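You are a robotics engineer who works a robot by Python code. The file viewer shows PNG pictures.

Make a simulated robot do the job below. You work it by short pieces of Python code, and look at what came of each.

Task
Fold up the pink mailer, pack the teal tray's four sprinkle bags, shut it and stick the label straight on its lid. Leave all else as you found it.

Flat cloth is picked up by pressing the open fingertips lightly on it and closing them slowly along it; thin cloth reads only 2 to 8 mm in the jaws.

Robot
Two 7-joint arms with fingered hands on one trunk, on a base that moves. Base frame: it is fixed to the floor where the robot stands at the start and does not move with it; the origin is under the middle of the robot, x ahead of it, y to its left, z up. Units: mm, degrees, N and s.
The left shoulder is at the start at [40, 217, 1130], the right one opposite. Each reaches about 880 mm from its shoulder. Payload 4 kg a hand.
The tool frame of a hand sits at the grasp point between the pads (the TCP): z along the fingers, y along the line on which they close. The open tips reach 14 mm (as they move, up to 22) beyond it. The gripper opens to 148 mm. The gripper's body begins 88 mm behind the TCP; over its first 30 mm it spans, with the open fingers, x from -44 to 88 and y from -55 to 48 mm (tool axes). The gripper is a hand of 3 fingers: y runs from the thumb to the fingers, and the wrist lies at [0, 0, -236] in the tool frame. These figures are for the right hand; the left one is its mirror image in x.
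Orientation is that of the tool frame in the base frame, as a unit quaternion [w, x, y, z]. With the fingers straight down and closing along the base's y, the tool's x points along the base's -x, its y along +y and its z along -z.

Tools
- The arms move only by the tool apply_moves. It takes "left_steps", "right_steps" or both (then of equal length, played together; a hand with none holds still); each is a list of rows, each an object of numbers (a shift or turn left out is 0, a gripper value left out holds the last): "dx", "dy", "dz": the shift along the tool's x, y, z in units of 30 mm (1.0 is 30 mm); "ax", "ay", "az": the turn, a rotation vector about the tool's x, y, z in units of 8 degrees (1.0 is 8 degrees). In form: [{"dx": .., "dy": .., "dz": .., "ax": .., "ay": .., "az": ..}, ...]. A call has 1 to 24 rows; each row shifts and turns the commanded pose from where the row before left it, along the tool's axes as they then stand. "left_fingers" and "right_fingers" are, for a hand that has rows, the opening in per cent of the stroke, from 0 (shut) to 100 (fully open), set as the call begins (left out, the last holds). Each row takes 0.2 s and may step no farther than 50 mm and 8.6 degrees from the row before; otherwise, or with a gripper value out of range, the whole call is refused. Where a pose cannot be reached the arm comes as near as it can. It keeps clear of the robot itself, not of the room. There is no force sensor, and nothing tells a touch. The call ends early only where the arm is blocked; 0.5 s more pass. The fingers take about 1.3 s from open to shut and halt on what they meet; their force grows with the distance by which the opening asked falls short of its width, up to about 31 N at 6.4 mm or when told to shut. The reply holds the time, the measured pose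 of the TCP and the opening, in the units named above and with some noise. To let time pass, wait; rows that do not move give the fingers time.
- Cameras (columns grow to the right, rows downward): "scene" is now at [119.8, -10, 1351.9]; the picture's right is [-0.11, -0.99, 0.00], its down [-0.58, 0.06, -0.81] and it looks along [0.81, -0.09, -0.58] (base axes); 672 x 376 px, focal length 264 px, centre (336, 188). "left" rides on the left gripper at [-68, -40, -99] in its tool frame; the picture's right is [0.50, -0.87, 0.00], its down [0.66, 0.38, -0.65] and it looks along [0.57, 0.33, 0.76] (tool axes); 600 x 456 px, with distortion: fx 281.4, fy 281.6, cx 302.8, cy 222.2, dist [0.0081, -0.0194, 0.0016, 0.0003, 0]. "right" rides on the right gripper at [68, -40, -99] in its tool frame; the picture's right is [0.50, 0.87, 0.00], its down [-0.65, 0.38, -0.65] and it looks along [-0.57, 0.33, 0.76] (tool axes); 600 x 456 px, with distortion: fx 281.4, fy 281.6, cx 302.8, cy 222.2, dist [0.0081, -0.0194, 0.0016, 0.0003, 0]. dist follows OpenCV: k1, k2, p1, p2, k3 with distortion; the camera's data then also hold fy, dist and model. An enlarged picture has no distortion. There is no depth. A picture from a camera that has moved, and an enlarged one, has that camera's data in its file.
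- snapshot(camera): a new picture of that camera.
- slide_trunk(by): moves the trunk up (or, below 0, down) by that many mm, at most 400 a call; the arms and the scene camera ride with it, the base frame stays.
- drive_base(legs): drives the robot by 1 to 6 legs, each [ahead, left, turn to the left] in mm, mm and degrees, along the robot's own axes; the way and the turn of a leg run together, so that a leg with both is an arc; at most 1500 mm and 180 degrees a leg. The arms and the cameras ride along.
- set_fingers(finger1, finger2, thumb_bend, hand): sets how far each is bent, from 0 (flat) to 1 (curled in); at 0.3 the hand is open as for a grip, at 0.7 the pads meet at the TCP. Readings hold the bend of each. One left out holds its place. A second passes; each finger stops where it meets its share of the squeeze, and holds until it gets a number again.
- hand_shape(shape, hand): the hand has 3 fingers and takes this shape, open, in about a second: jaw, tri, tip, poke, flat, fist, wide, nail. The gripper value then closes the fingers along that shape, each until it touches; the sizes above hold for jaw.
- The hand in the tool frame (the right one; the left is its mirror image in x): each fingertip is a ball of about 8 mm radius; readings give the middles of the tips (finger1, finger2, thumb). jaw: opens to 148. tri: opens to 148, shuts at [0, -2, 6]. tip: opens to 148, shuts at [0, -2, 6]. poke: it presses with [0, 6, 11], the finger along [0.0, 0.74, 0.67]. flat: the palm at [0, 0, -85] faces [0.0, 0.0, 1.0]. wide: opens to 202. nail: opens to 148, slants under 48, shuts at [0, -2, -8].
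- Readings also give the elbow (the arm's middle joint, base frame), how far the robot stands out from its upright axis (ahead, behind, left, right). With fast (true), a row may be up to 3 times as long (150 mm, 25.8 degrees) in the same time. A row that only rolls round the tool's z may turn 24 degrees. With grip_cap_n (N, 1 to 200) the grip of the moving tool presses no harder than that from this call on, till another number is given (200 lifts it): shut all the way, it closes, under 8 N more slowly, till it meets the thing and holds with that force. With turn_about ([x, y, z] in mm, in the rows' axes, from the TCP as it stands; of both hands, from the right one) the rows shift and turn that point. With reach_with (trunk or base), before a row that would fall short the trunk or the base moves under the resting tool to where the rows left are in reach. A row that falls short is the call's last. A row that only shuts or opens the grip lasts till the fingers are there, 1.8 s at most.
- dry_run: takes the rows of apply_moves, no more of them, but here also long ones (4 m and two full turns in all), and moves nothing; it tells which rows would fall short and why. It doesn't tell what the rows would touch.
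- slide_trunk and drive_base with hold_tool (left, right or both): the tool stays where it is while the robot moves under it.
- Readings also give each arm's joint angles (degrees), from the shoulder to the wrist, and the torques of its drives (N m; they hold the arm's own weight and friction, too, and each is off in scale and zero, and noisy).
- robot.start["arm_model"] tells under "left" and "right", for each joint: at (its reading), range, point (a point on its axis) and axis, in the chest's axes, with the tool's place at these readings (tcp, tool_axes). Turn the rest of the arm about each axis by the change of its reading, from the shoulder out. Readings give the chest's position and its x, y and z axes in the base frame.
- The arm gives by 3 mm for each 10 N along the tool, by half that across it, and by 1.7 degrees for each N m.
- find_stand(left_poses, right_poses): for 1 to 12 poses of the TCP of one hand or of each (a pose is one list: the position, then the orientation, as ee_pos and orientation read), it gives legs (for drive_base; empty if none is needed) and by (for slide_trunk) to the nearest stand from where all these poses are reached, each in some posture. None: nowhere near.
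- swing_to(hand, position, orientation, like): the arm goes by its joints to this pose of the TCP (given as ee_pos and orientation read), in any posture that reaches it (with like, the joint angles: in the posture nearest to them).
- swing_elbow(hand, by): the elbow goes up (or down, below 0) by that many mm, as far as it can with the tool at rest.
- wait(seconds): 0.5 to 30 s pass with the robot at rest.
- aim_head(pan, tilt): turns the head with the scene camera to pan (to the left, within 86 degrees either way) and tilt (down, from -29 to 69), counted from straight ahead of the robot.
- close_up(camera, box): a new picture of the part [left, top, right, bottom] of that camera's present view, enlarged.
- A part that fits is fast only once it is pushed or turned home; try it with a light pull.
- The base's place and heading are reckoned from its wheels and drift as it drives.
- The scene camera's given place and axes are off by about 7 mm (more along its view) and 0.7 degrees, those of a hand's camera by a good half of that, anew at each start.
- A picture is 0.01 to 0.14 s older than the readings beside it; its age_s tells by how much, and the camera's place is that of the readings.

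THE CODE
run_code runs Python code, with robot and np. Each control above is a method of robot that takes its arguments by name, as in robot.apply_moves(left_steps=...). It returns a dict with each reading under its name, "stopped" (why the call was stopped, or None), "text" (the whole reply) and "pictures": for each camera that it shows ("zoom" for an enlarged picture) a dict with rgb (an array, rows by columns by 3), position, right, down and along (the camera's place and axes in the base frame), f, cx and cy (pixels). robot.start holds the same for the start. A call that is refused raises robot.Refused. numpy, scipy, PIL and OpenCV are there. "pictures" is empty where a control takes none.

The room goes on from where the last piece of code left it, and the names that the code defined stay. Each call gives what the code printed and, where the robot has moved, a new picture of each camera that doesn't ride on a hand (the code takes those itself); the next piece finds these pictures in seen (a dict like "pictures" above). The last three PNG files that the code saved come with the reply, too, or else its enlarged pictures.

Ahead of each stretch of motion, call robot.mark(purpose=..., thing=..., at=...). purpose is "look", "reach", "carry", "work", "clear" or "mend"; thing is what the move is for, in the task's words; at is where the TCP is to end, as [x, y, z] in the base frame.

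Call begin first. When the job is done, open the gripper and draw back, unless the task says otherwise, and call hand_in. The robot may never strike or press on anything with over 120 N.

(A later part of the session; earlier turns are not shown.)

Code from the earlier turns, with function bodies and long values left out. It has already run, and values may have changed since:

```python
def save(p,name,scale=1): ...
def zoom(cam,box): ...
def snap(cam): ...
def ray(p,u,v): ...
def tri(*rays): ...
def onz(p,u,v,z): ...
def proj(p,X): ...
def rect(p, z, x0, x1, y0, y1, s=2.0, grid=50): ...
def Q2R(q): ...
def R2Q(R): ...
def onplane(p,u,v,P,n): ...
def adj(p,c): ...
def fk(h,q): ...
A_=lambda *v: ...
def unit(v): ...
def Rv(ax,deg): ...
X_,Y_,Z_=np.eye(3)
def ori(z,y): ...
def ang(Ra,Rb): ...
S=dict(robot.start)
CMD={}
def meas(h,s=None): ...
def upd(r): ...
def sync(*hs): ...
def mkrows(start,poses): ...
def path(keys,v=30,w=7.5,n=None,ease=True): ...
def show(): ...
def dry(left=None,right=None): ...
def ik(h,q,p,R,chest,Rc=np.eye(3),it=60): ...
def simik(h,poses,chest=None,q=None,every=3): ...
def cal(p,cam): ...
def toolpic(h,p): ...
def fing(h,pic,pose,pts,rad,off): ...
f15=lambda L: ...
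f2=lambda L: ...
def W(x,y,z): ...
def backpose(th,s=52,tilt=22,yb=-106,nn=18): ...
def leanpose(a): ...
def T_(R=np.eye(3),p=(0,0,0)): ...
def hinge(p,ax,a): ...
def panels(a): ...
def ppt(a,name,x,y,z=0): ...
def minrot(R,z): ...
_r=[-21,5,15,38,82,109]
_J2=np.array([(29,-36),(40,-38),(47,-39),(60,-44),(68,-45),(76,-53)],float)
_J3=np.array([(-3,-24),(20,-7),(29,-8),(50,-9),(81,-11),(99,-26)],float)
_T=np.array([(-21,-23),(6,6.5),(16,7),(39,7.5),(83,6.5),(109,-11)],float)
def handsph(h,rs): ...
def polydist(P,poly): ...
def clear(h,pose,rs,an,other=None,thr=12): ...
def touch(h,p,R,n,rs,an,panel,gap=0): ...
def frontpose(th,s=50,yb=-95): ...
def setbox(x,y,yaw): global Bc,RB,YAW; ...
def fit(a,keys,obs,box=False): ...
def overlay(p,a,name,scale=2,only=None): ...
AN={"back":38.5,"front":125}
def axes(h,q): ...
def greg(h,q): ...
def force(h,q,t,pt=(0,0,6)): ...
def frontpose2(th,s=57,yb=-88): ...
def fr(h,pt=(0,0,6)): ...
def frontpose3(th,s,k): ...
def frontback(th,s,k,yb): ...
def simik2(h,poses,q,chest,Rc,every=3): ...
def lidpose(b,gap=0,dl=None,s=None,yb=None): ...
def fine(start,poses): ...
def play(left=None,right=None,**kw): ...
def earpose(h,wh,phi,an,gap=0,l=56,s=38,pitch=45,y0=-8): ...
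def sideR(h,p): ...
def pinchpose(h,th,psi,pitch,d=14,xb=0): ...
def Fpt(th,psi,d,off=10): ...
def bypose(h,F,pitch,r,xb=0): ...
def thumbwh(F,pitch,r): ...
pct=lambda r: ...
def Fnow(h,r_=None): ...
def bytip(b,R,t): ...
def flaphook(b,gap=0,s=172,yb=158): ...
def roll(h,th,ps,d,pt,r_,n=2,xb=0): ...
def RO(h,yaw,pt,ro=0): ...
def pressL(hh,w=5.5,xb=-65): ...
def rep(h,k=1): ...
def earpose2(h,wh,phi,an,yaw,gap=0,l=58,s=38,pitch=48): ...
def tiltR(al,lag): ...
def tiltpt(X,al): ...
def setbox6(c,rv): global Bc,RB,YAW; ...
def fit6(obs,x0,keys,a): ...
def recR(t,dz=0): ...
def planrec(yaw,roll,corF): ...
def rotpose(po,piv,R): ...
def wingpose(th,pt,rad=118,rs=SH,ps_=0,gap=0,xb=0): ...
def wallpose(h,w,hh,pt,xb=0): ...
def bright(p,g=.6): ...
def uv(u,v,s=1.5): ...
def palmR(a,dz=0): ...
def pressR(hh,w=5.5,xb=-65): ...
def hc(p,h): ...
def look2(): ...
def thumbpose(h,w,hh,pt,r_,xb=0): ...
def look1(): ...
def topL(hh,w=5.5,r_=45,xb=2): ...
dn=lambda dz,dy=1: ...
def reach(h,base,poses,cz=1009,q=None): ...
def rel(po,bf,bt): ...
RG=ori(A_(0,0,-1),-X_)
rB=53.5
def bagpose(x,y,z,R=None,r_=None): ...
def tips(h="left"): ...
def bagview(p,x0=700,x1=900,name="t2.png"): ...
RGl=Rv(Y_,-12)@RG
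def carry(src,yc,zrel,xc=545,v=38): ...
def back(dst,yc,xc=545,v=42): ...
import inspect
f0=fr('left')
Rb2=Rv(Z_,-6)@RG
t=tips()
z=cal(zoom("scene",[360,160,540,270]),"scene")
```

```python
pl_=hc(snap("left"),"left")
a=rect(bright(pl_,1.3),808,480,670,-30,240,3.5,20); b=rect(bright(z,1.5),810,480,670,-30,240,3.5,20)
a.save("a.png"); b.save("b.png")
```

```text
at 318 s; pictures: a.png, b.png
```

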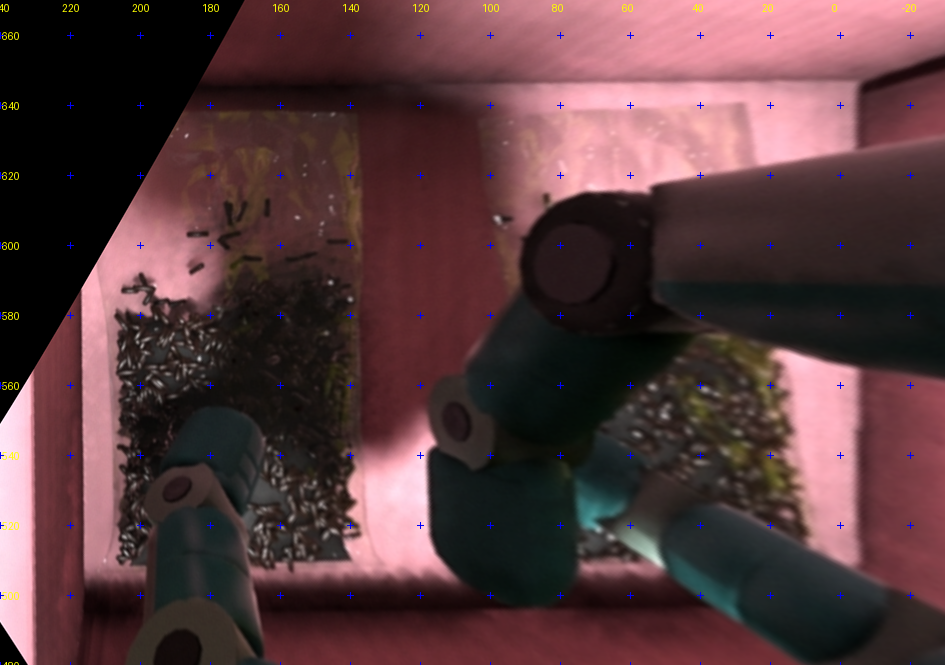

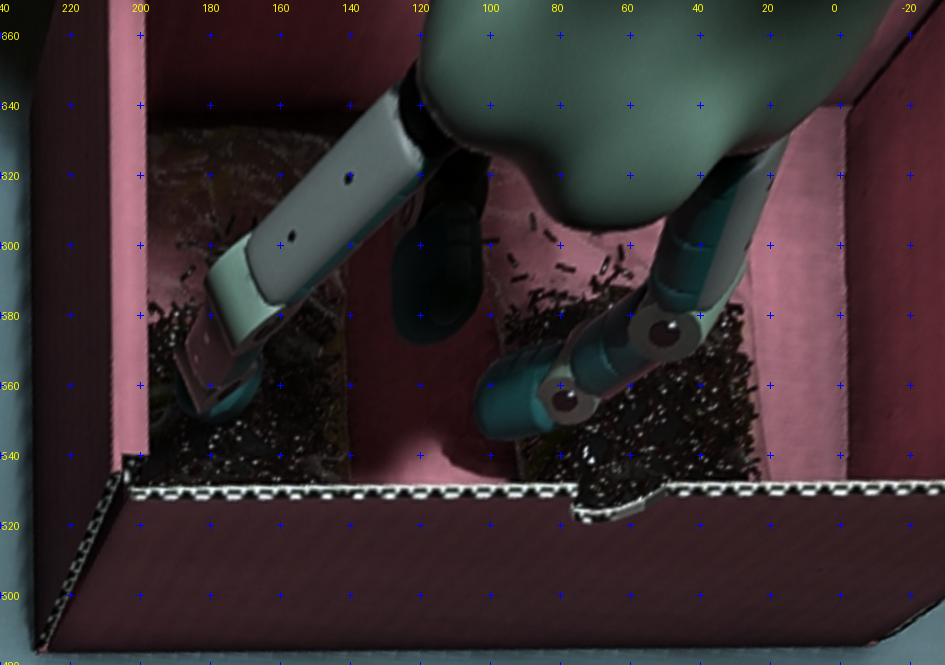

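```python
robot.mark(purpose="mend",thing="second sprinkle bag, away from the left wall",at=[574,120,842])
Rr=Rv(X_,-4)@RGl
k=[CMD["left"],bagpose(545,141,830,Rr),bagpose(549,119,830,Rr)]
pl=path(k,v=9,ease=False); play(left=pl,quiet=True)
print(tips(),S['left_bend'],fr('left')-f0)
pl_=hc(snap("left"),"left")
rect(bright(pl_,1.3),808,480,670,-30,240,3.5,20).save("a.png")
dst=(893,468,850)
k=[CMD["left"],bagpose(547,123,878,RGl),bagpose(545,170,912,RGl),bagpose(552,305,912,RGl),bagpose(670,440,890,Rv(Y_,-5)@RG),bagpose(dst[0]-40,dst[1]-2,862),bagpose(*dst)]
pl=path(k,v=44);print(len(pl));dry(pl,None)
```

```text
[[554.4 161.9 830.9]
 [554.1  79.2 833.2]
 [548.5 121.5 866.8]] [0.48, 0.49, 0.94] [ 3.2 -1.2 -6. ]
17
every row is in reach
left fingertips at the last pose, as now bent (base frame): [[898.0, 512.0, 849.0], [897.0, 430.0, 847.0], [899.0, 469.0, 884.0]]
at 319 s; pictures: scene, a.png
```

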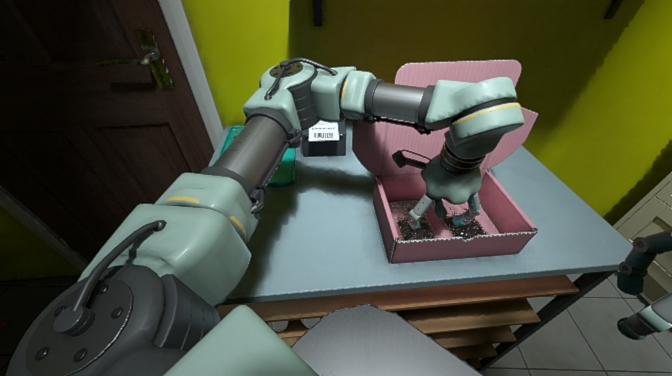

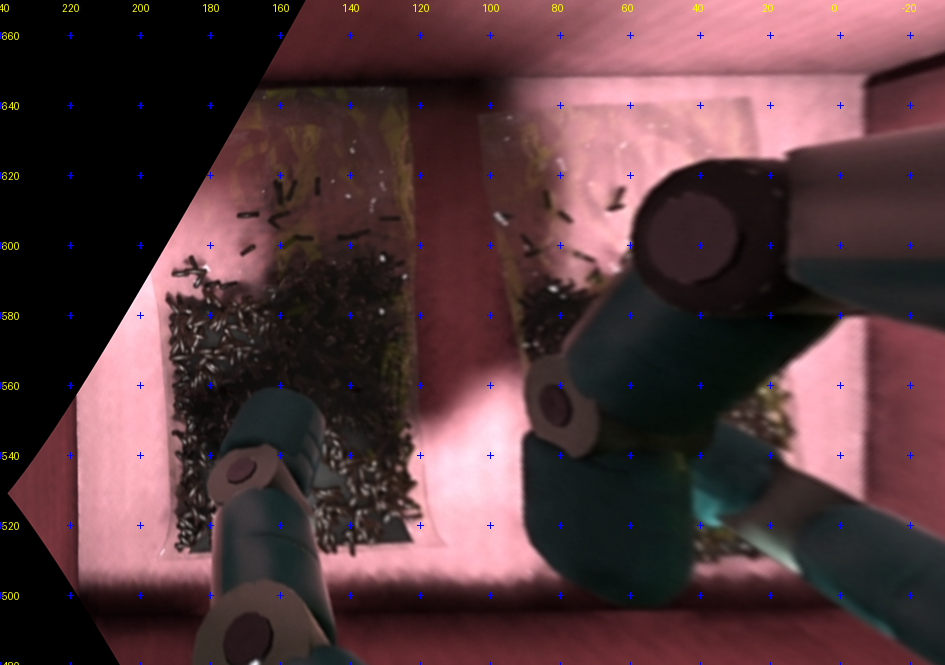

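```python
robot.mark(purpose="reach",thing="third sprinkle bag",at=[930,468,820])
play(left=pl,quiet=True)
r=upd(robot.set_fingers(finger1=0.445,finger2=0.445,hand="left"))
print(tips(),S['left_bend'],S['left_elbow']);f0=fr('left');print(f0)
pl_=hc(snap("left"),"left");save(pl_,"l.png")
bagview(bright(pl_,1.2),830,1020,"t2.png")
z=cal(zoom("scene",[200,105,320,190]),"scene"); bagview(bright(z,1.3),830,1020,"t3.png")
```

```text
[[893.1 518.1 850. ]
 [893.1 421.  849.1]
 [900.5 470.  883.4]] [0.44, 0.44, 0.94] [661.9, 575.5, 1056.8]
[-0.2  1.1 -0.3]
at 325 s; pictures: scene, l.png, t2.png, t3.png
```

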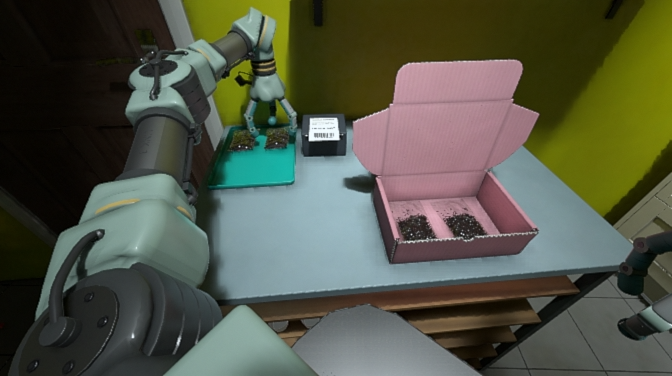

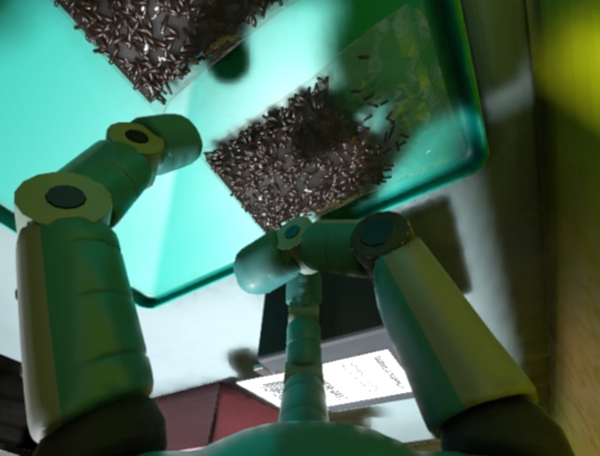

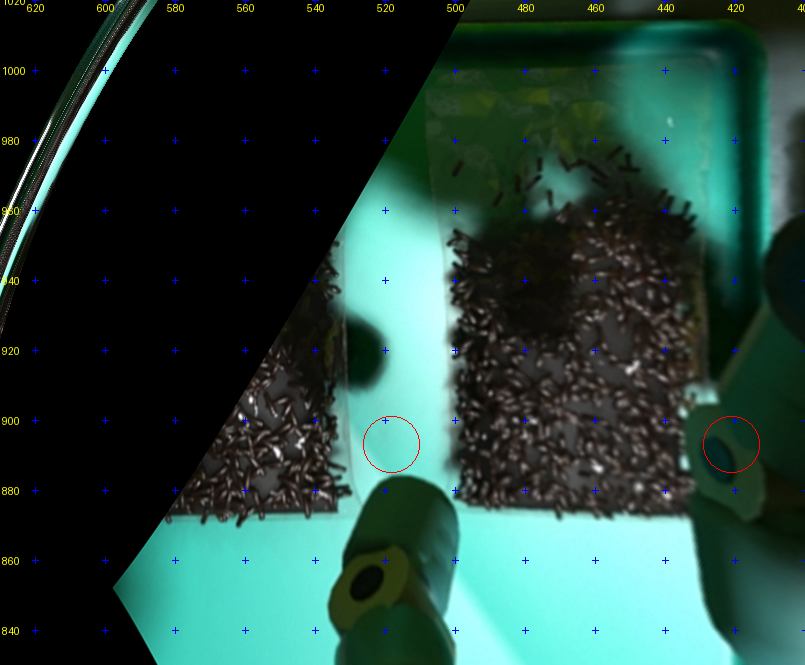

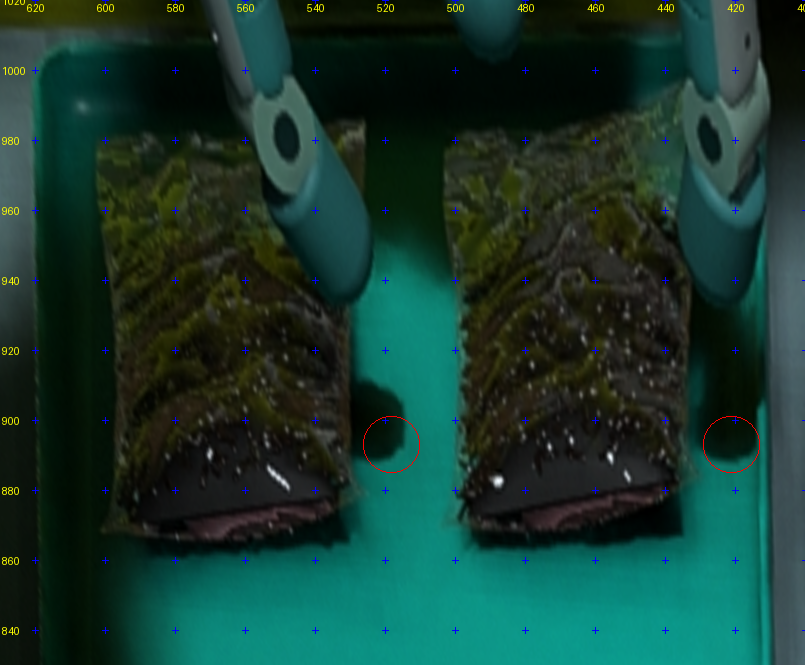

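```python
R3=Rv(X_,-6)@RG
play(left=path([CMD["left"],bagpose(901,465,835,R3),bagpose(902,464.5,818.5,R3)],v=14),quiet=True,grip_cap_n=8)
print(tips(),S['left_bend'],fr('left')-f0)
pl_=hc(snap("left"),"left");save(pl_,"l.png")
bagview(bright(pl_,1.2),830,1020,"t2.png")
z=cal(zoom("scene",[245,115,305,160]),"scene"); save(z,"z.png")
```

```text
[[901.5 513.1 813.8]
 [901.5 416.4 823. ]
 [909.6 468.4 853.3]] [0.44, 0.44, 0.92] [-0.1 -0.  -1.7]
at 326 s; pictures: scene, l.png, t2.png, z.png
```

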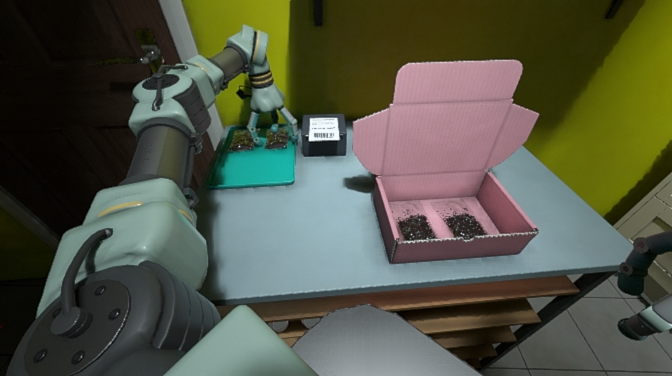

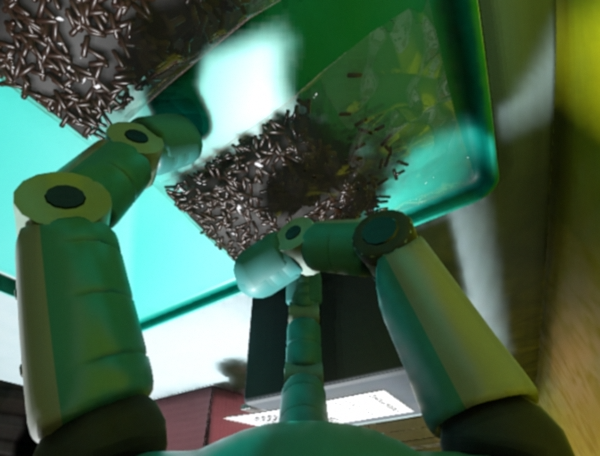

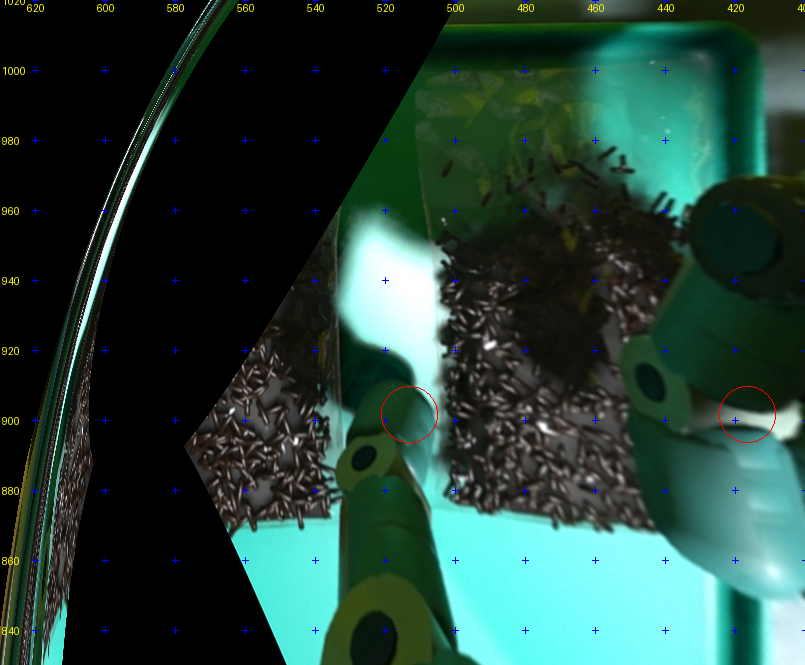

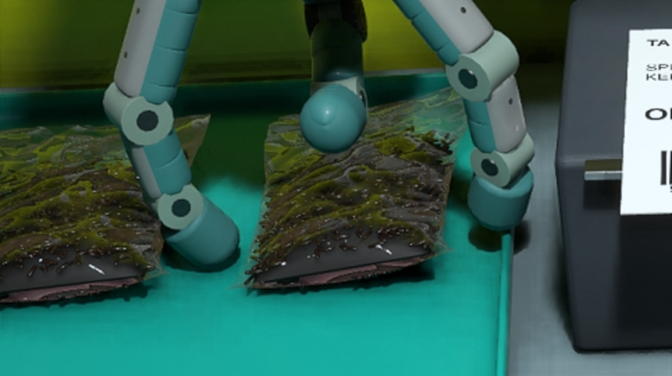

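```python
play(left=[bagpose(902,468,818.3,R3)],quiet=True)
print(tips(),S['left_bend'],fr('left')-f0)
z=cal(zoom("scene",[245,115,305,160]),"scene"); save(z,"z0.png")
r=upd(robot.set_fingers(finger1=0.62,finger2=0.62,hand="left"))
t=tips();print(t,np.linalg.norm(t[0]-t[1]),S['left_bend'],fr('left')-f0)
pl_=hc(snap("left"),"left");save(pl_,"l.png")
z=cal(zoom("scene",[245,115,305,160]),"scene"); save(z,"z.png")
```

```text
[[901.8 518.4 813.6]
 [901.4 422.1 825.1]
 [908.5 473.1 855.9]] [0.44, 0.44, 0.91] [-0.3  0.1 -0.2]
[[903.2 515.4 814.1]
 [904.  425.  822.6]
 [909.1 472.8 857.9]] 90.81238902264377 [0.46, 0.47, 0.9] [ 0.8  0.5 -1.6]
at 328 s; pictures: scene, z0.png, l.png, z.png
```

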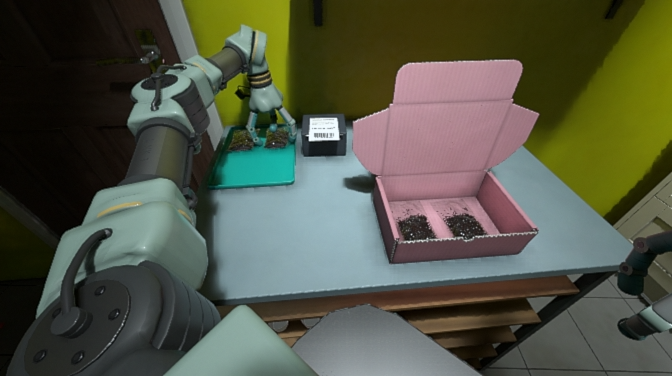

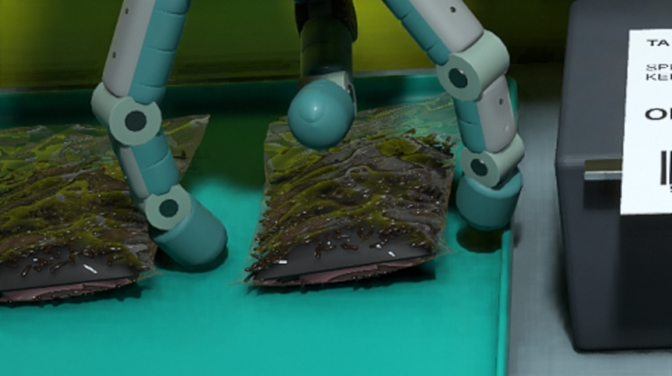

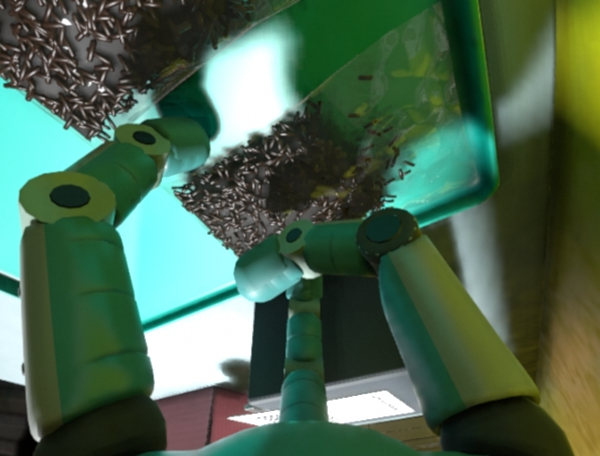

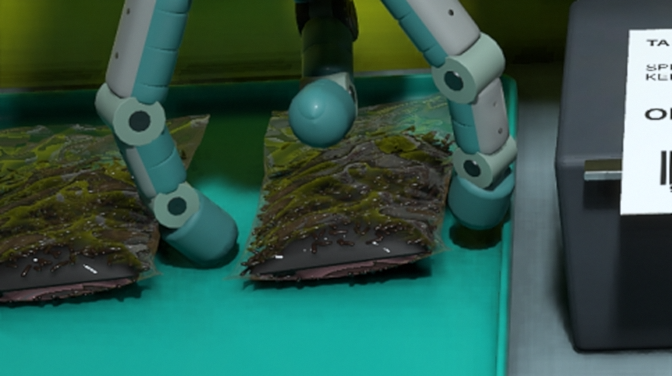

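```python
robot.mark(purpose="reach",thing="third sprinkle bag, seat the grip",at=[929,470,818])
play(left=path([CMD["left"],bagpose(902,469.5,812.5,Rv(X_,0.5)@RG)],n=3,ease=False),quiet=True)
t=tips();print(t,np.linalg.norm(t[0]-t[1]),S['left_bend'],fr('left')-f0)
pl_=hc(snap("left"),"left");save(pl_,"l.png")
z=cal(zoom("scene",[245,115,305,160]),"scene"); save(z,"z.png")
```

```text
[[906.8 513.7 814.7]
 [906.  425.3 813.6]
 [911.2 468.5 853. ]] 88.40565592766116 [0.46, 0.47, 0.91] [ 0.1  0.6 -0.8]
at 330 s; pictures: scene, l.png, z.png
```

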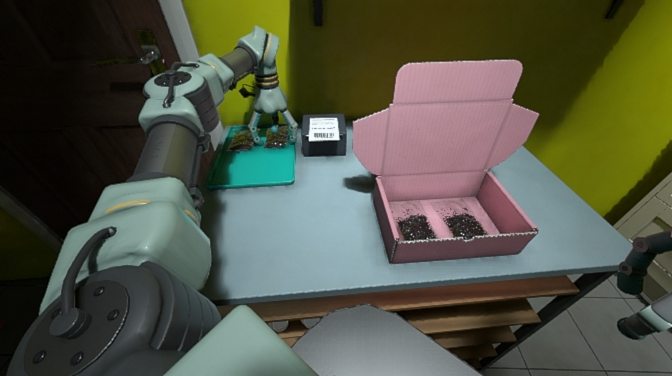

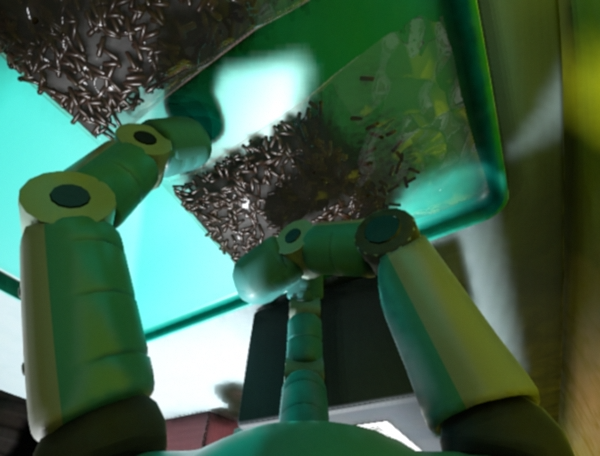

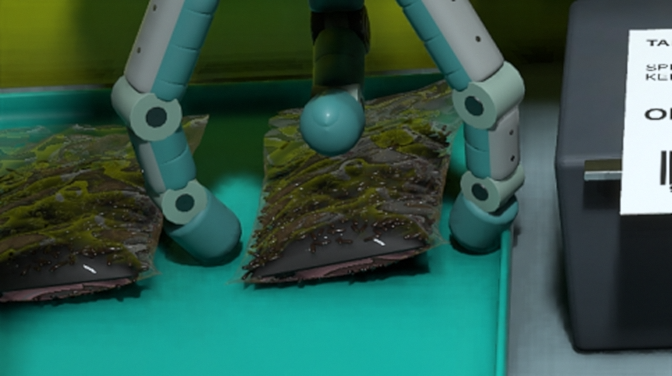

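```python
def carry2(yc,zrel,src,v=47):
    keys=[CMD["left"],bagpose(src[0]-22,src[1]-1,850),bagpose(740,src[1]*0.6+165,872),bagpose(610,385,903,Rv(Y_,-7)@RG),bagpose(545,295,918,RGl),bagpose(541,yc+45,914,RGl),bagpose(544,yc+3,874,RGl),bagpose(545,yc,zrel,RGl)]
    return path(keys,v=v)
pl=carry2(67,833,(902,469));print(len(pl),len(fine(CMD["left"],pl)))
for po in pl:
    tp=po[0]+po[1]@A_(0,rB/2,6); fe=tp+po[1]@A_(0,-95,0)
    print(np.round(tp),np.round(fe),clear("left",po,(53,53,5),AN))
_=dry(pl,None)
```

```text
18 18
[892. 469. 835.] [987. 469. 835.] 
[865. 467. 855.] [960. 467. 855.] 
[824. 461. 862.] [919. 461. 862.] 
[777. 454. 867.] [872. 454. 867.] 
[734. 445. 873.] [829. 445. 874.] 
[694. 432. 882.] [789. 432. 886.] 
[654. 414. 892.] [749. 414. 899.] 
[619. 392. 901.] [714. 392. 911.] 
[588. 366. 908.] [682. 366. 922.] 
[558. 331. 915.] [652. 331. 932.] 
[545. 292. 918.] [638. 292. 938.] 
[543. 251. 918.] [636. 251. 938.] 
[542. 205. 917.] [635. 205. 937.] 
[541. 160. 916.] [634. 160. 936.] 
[541. 119. 914.] [634. 119. 934.] 
[543.  81. 895.] [636.  81. 915.] 
[545.  68. 856.] [638.  68. 876.] 
[545.  67. 833.] [638.  67. 853.] 
every row is in reach
left fingertips at the last pose, as now bent (base frame): [[548.0, 113.0, 834.0], [548.0, 25.0, 834.0], [545.0, 69.0, 873.0]]
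at 330 s; pictures: scene
```

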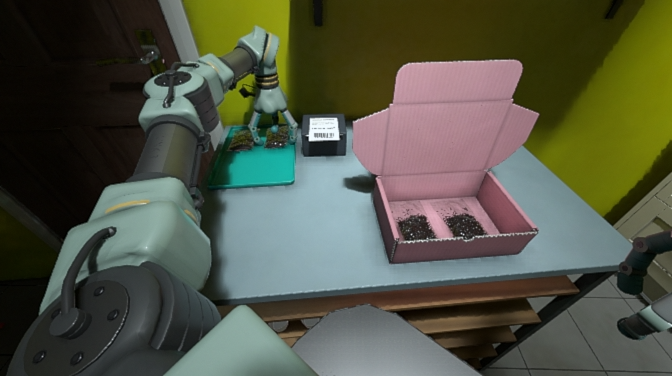

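```python
def carry2(yc,zrel,src,v=48):
    keys=[CMD["left"],bagpose(src[0]-22,src[1]-1,850),bagpose(740,src[1]*0.6+165,870),bagpose(598,392,900,Rv(Y_,-7)@RG),bagpose(535,305,917,RGl),bagpose(539,yc+45,914,RGl),bagpose(544,yc+3,874,RGl),bagpose(545,yc,zrel,RGl)]
    return path(keys,v=v)
pl=carry2(67,834,(902,469));print(len(pl))
robot.mark(purpose="carry",thing="third sprinkle bag",at=[570,67,846])
play(left=pl,quiet=True)
t=tips();print(t,np.linalg.norm(t[0]-t[1]),S['left_bend'],fr('left'))
pl_=hc(snap("left"),"left");save(pl_,"l.png")
z=cal(zoom("scene",[360,160,540,270]),"scene"); save(z,"z.png")
```

```text
18
[[551.5 108.5 833.7]
 [551.6  29.2 832.7]
 [545.6  69.7 869.2]] 79.30863761280986 [0.51, 0.49, 0.92] [ 0.3  1.3 -0.3]
at 335 s; pictures: scene, l.png, z.png
```

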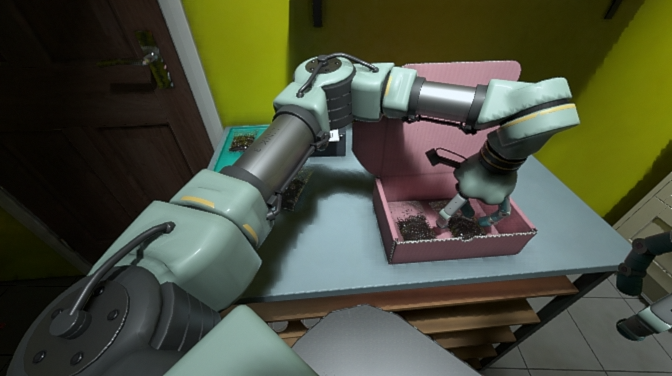

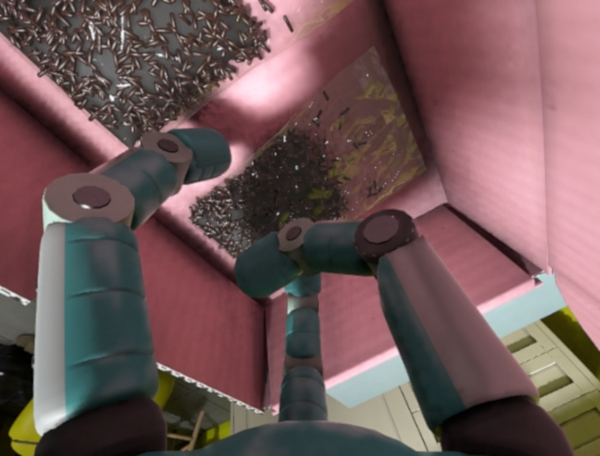

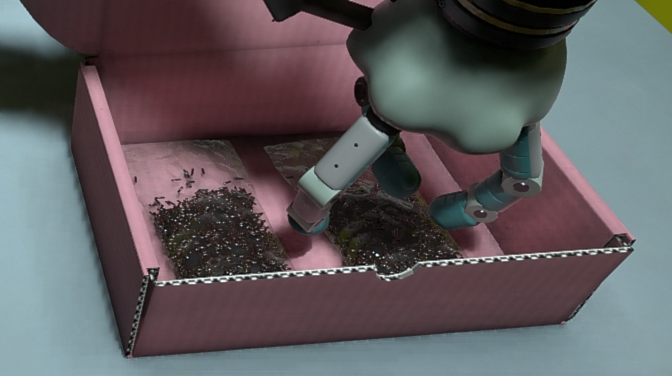

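```python
z=cal(zoom("scene",[250,150,350,230]),"scene"); save(bright(z,1.6),"z.png")
rect(bright(z,1.8),808,580,780,330,520,4,20).save("t.png")
z2=cal(zoom("scene",[320,50,580,280]),"scene"); overlay(z2,AN,"o.png",1.6)
print(S['left_elbow'])
print(_r,_J2,_J3,_T)
```

```text
[632.0, 329.0, 1068.0]
[-21, 5, 15, 38, 82, 109] [[ 29. -36.]
 [ 40. -38.]
 [ 47. -39.]
 [ 60. -44.]
 [ 68. -45.]
 [ 76. -53.]] [[ -3. -24.]
 [ 20.  -7.]
 [ 29.  -8.]
 [ 50.  -9.]
 [ 81. -11.]
 [ 99. -26.]] [[-21.  -23. ]
 [  6.    6.5]
 [ 16.    7. ]
 [ 39.    7.5]
 [ 83.    6.5]
 [109.  -11. ]]
at 335 s; pictures: z.png, t.png, o.png
```

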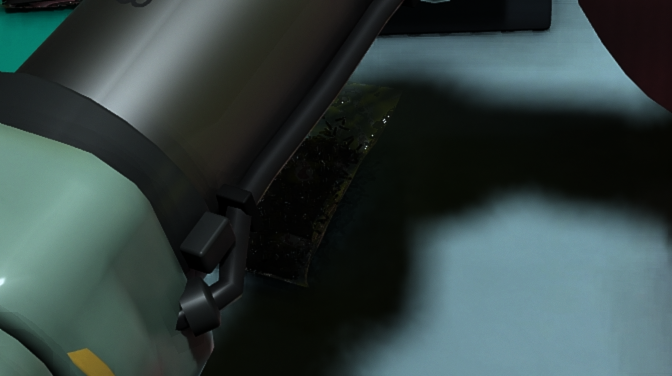

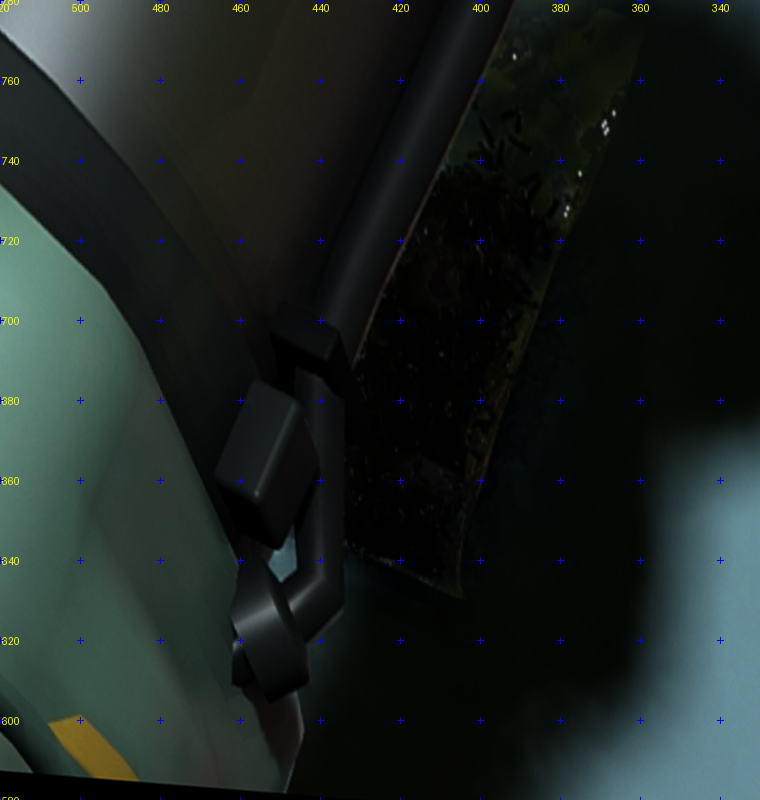

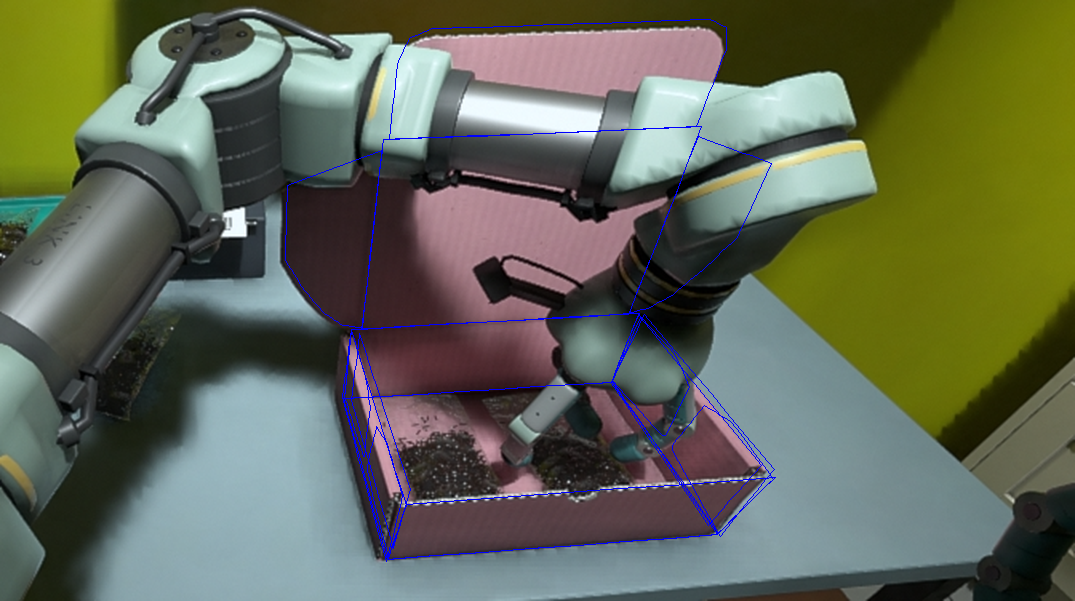

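```python
robot.mark(purpose="mend",thing="third sprinkle bag, slipped onto the table",at=[700,418,860])
R3=Rv(Z_,-18)@RG
k=[CMD["left"],bagpose(545,70,878,RGl),bagpose(542,115,910,RGl),bagpose(540,300,910,RGl),bagpose(610,400,885,Rv(Z_,-12)@Rv(Y_,-5)@RG),bagpose(674,425,858,R3)]
pl=path(k,v=44);_=dry(pl,None)
play(left=pl,quiet=True,grip_cap_n=18)
r=upd(robot.set_fingers(finger1=0.40,finger2=0.40,hand="left"))
print(tips(),S['left_bend'],S['left_elbow']);f0=fr('left');print(f0)
ph=hc(snap("left"),"left");save(bright(ph,1.3),"l.png",1.5)
z=cal(zoom("scene",[240,150,340,235]),"scene"); save(bright(z,1.5),"z.png",1.5)
```

```text
every row is in reach
left fingertips at the last pose, as now bent (base frame): [[692.0, 461.0, 858.0], [667.0, 387.0, 857.0], [681.0, 424.0, 894.0]]
[[689.6 480.  855.6]
 [655.6 375.5 856. ]
 [683.2 423.3 890.5]] [0.4, 0.4, 0.93] [619.5, 678.8, 1042.0]
[ 0.1  1.  -1.2]
at 341 s; pictures: scene, l.png, z.png
```

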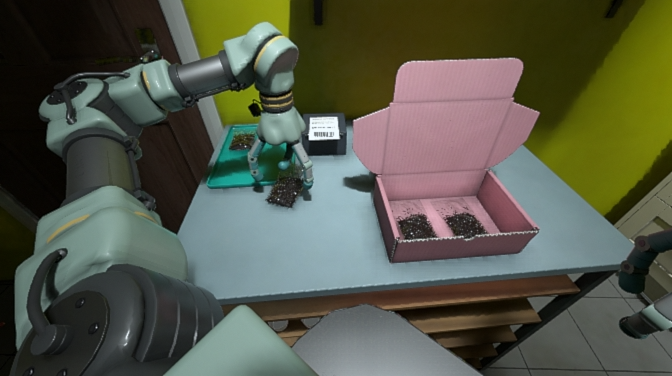

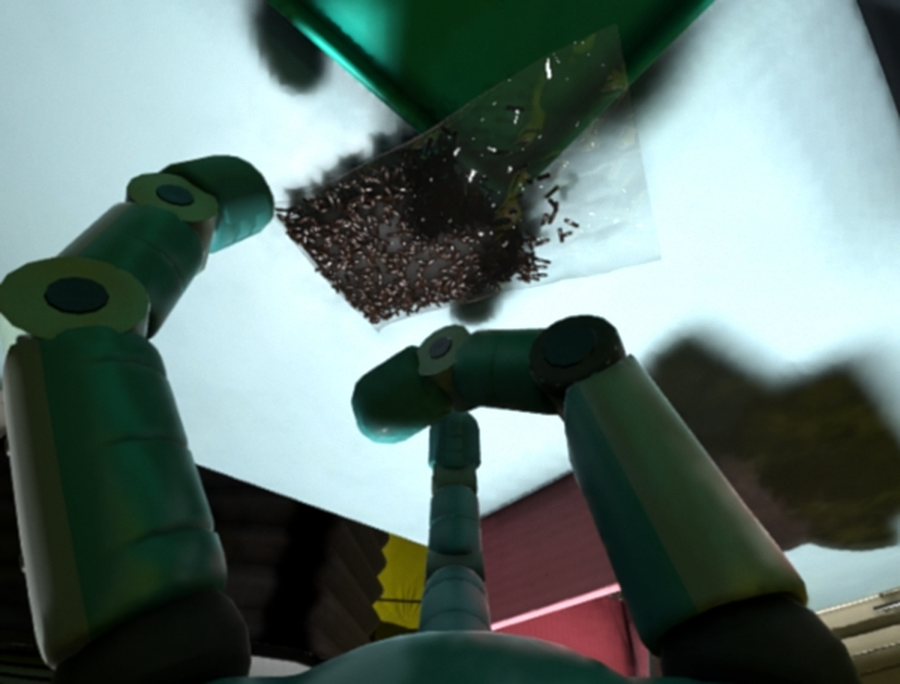

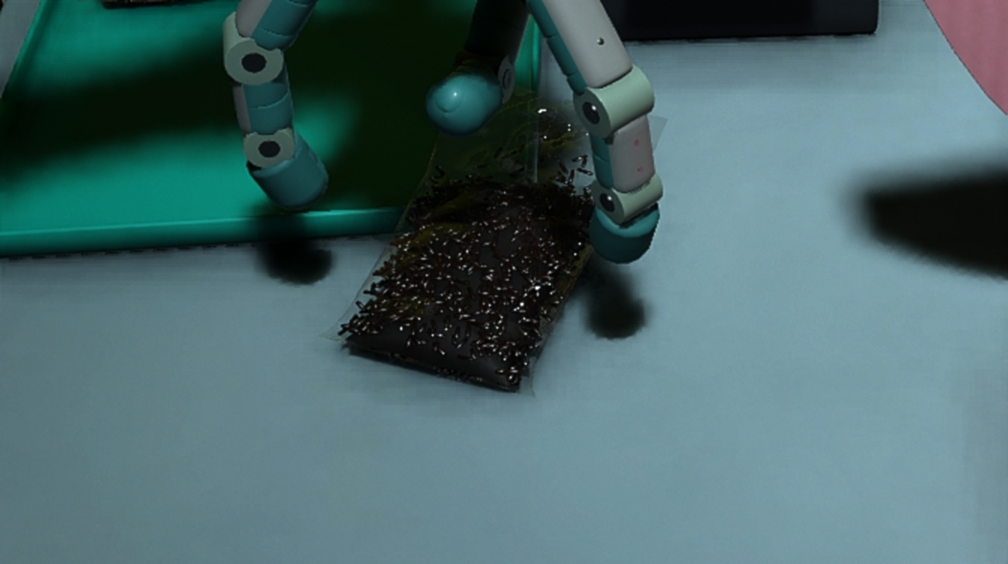

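```python
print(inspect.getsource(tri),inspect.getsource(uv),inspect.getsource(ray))
for nm,a,b in (("nl",(266,211),(320,336)),("nr",(377,330),(533,395)),("fr",(660,258),(667,119))):
    try: print(nm,tri([(ph,*uv(*a,1.5)),(z,*uv(*b,1.5))]))
    except Exception as e: print(e)
```

```text
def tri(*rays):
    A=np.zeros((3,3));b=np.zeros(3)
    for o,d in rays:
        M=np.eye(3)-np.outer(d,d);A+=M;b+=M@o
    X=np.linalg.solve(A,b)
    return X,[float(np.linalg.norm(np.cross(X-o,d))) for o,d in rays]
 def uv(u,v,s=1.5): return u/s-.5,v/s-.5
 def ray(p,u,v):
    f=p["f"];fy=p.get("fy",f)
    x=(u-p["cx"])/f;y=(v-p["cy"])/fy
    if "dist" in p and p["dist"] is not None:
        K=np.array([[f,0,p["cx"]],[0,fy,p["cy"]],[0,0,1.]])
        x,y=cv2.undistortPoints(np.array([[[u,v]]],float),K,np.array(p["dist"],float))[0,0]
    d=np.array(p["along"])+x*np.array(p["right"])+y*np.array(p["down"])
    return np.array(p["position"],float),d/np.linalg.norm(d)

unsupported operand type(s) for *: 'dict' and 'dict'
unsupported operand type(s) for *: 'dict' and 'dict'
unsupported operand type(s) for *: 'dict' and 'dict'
at 341 s; pictures: none, as the robot has not moved
```

```python
C={}
for nm,a,b in (("nl",(266,211),(320,336)),("nr",(377,330),(533,395)),("fr",(660,258),(667,119))):
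    X,e=tri(ray(ph,*uv(*a,1.5)),ray(z,*uv(*b,1.5)));C[nm]=X;print(nm,X,np.round(e,1))
o,d=ray(ph,*uv(615,25,1.5))
for zz in (810,815,820,825,830):
    X=o+d*(zz-o[2])/d[2];print(zz,X,np.linalg.norm(X-C['fr']),np.linalg.norm(X-C['nl']),proj(z,X[None])*1.5)
print(np.linalg.norm(C['nl']-C['nr']),np.linalg.norm(C['fr']-C['nr']))
rect(bright(ph,1.3),812,600,790,330,520,4,20).save("t.png")
```

```text
nl [662.  475.2 810. ] [1.6 1.6]
nr [635.7 405.3 803. ] [0.1 0.1]
fr [751.8 357.7 825.9] [1. 1.]
810 [784.1 423.7 810. ] 75.18845316863967 132.50455540154903 [[499.  106.3]]
815 [783.4 425.1 815. ] 75.25816554803933 131.38703197968997 [[493.6  97.3]]
820 [782.6 426.6 820. ] 75.69258957254448 130.47120672960833 [[488.2  88.2]]
825 [781.9 428.  825. ] 76.48551100383277 129.76135033709568 [[482.6  79. ]]
830 [781.2 429.4 830. ] 77.62594484845505 129.26085617816008 [[477.   69.7]]
74.93134834597376 127.50910653634297
at 341 s; pictures: t.png
```

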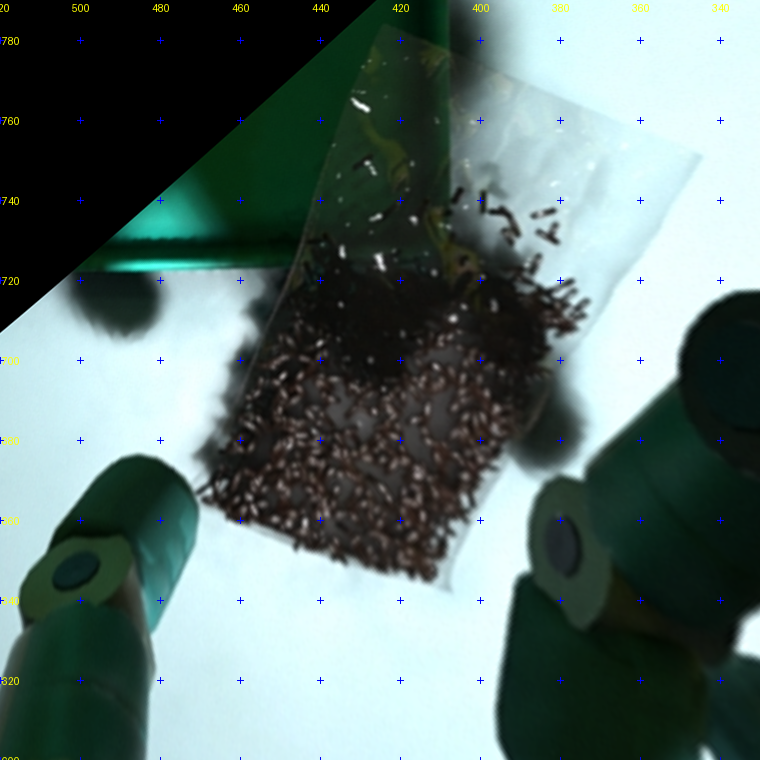

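```python
R3=Rv(Z_,-21.5)@Rv(X_,3)@RG
play(left=path([CMD["left"],bagpose(688,422,836,R3),bagpose(689,422,812,R3)],v=18),quiet=True)
print(tips(),S['left_bend'],fr('left')-f0)
z=cal(zoom("scene",[245,160,325,220]),"scene"); save(bright(z,1.5),"z0.png")
r=upd(robot.set_fingers(finger1=0.64,finger2=0.64,hand="left"))
t=tips();print(t,np.linalg.norm(t[0]-t[1]),S['left_bend'],fr('left')-f0)
ph=hc(snap("left"),"left");save(bright(ph,1.3),"l.png")
z=cal(zoom("scene",[245,160,325,220]),"scene"); save(bright(z,1.5),"z.png")
```

```text
[[707.7 476.6 812.8]
 [666.6 372.7 808.9]
 [696.2 419.4 846.3]] [0.4, 0.4, 0.93] [-0.1 -0.2 -1.5]
[[712.7 439.5 812.2]
 [675.8 379.7 810.1]
 [696.  418.9 848.2]] 70.28918835781217 [0.59, 0.45, 0.92] [ 0.3  2.  -3.6]
at 344 s; pictures: scene, z0.png, l.png, z.png
```

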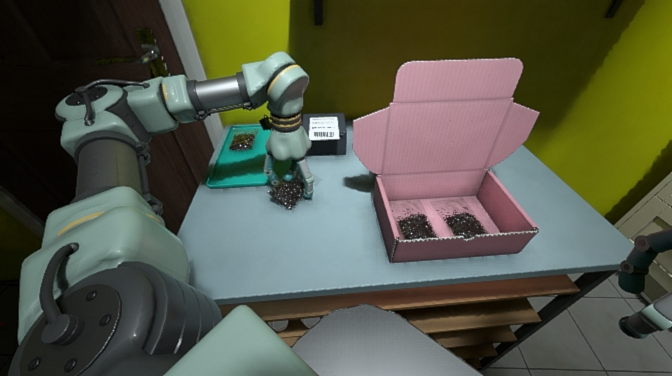

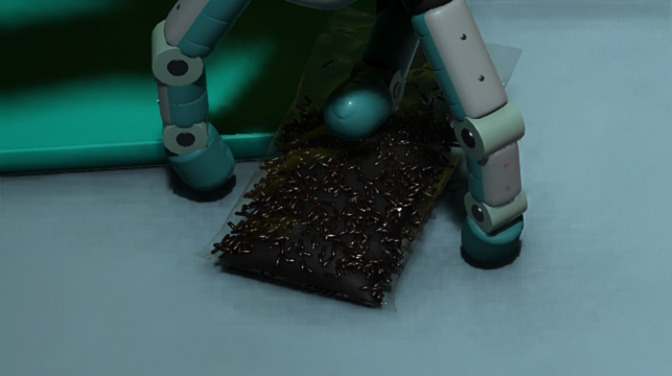

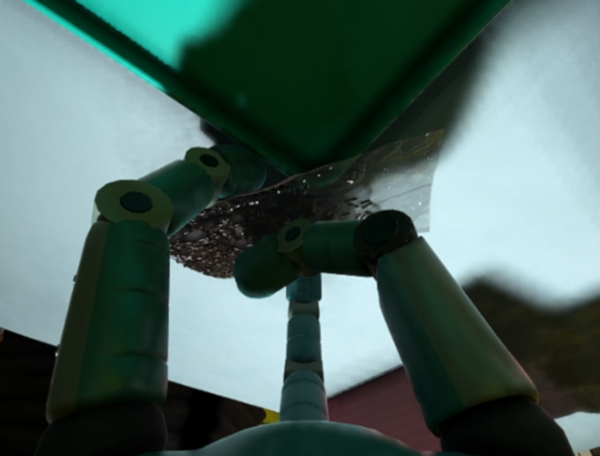

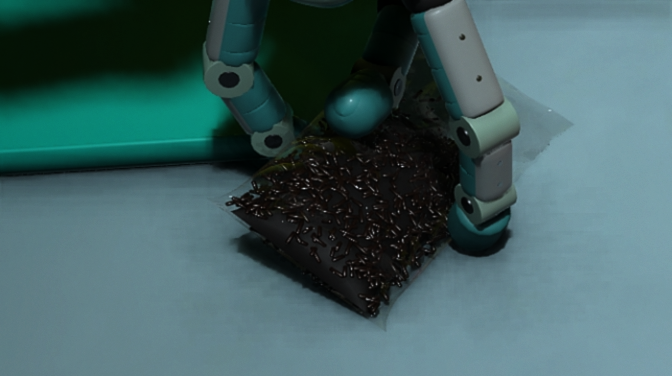

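```python
from scipy.optimize import least_squares
BC={"nl":A_(0,37.5,0),"nr":A_(0,-37.5,0),"fl":A_(127.5,38,0),"fr":A_(127.5,-38,0)}
def fitbag(obs,x0):
    def res(x):
        R=Rv(Z_,x[3])@Rv(Y_,x[4])@Rv(X_,x[5]);o=[]
        for p,k,u,v in obs:
            X=x[:3]+R@BC[k];oo,d=ray(p,u,v);o+=list(np.cross(X-oo,d))
        return np.array(o)
    s=least_squares(res,x0);x=s.x;R=Rv(Z_,x[3])@Rv(Y_,x[4])@Rv(X_,x[5])
    print(np.round(x,1),"rms",np.sqrt(np.mean(s.fun**2)).round(2),{k:np.round(x[:3]+R@v) for k,v in BC.items()})
    print("tips in bag frame",np.round((tips()-x[:3])@R,1))
    return x,R
x,Rb=fitbag([(z,"nl",220,202),(z,"nr",386,329),(z,"fr",573,122),(ph,"fl",443,130),(ph,"fr",428,232)],[650,440,812,-30,-5,15])
zz=zoom("left",[140,100,470,320]);save(bright(zz,1.8),"l.png",1.5)
```

```text
[649.9 437.3 813.4 -32.9   0.7  21.3] rms 0.59 {'nl': array([669., 467., 827.]), 'nr': array([631., 408., 800.]), 'fl': array([776., 398., 826.]), 'fr': array([738., 338., 798.])}
tips in bag frame [[ 51.6  33.2 -13.6]
 [ 53.1 -33.   10.1]
 [ 48.3  21.7  29.5]]
at 344 s; pictures: l.png
```

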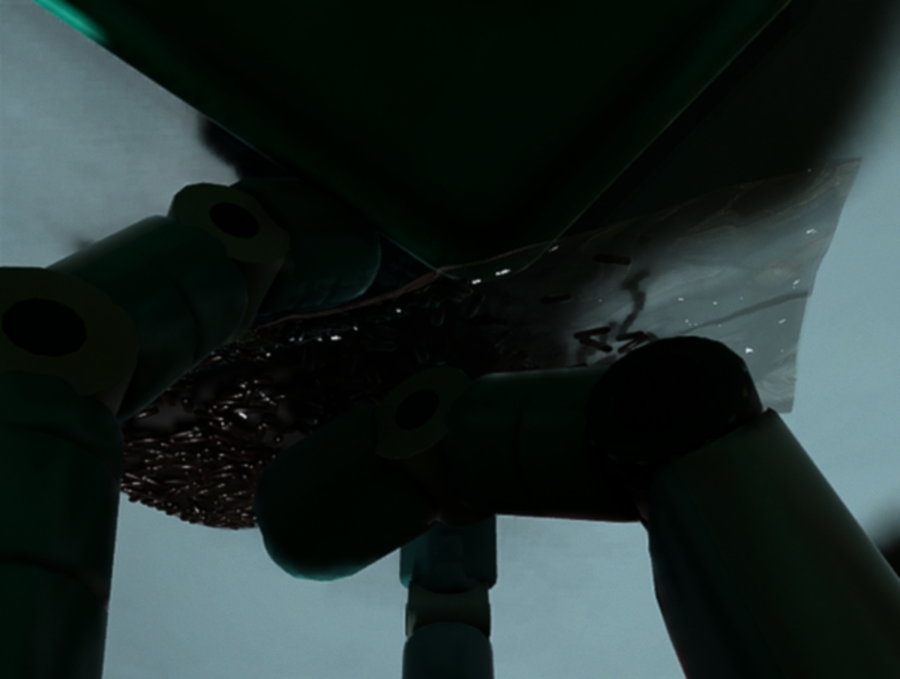

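```python
robot.mark(purpose="mend",thing="third sprinkle bag, slide it next to the box",at=[600,345,818])
def Rh(yaw,roll=0,lean=0): return Rv(Z_,yaw)@Rv(X_,roll)@Rv(Y_,lean)@RG
k=[CMD["left"],bagpose(655,402,812,Rh(-15,3)),bagpose(572,350,812,Rh(8,3))]
pl=path(k,v=24,w=5);_=dry(pl,None)
for po in pl[-2:]: print(clear("left",po,(30,55,5),AN,thr=30))
play(left=pl,quiet=True)
t=tips();print(t,np.linalg.norm(t[0]-t[1]),S['left_bend'],fr('left')-f0)
ph=hc(snap("left"),"left");save(bright(ph,1.3),"l.png",1.5)
z=cal(zoom("scene",[275,180,385,270]),"scene"); save(bright(z,1.5),"z.png",1.5)
```

```text
every row is in reach
left fingertips at the last pose, as now bent (base frame): [[587.0, 373.0, 812.0], [581.0, 305.0, 809.0], [579.0, 350.0, 848.0]]
table:-1(f2T)
table:-1(f2T)
[[591.4 366.6 817.9]
 [586.5 309.7 812.4]
 [585.7 350.4 843.3]] 57.33864316497206 [0.66, 0.49, 0.84] [-1.1  0.2 -9.3]
at 346 s; pictures: scene, l.png, z.png
```

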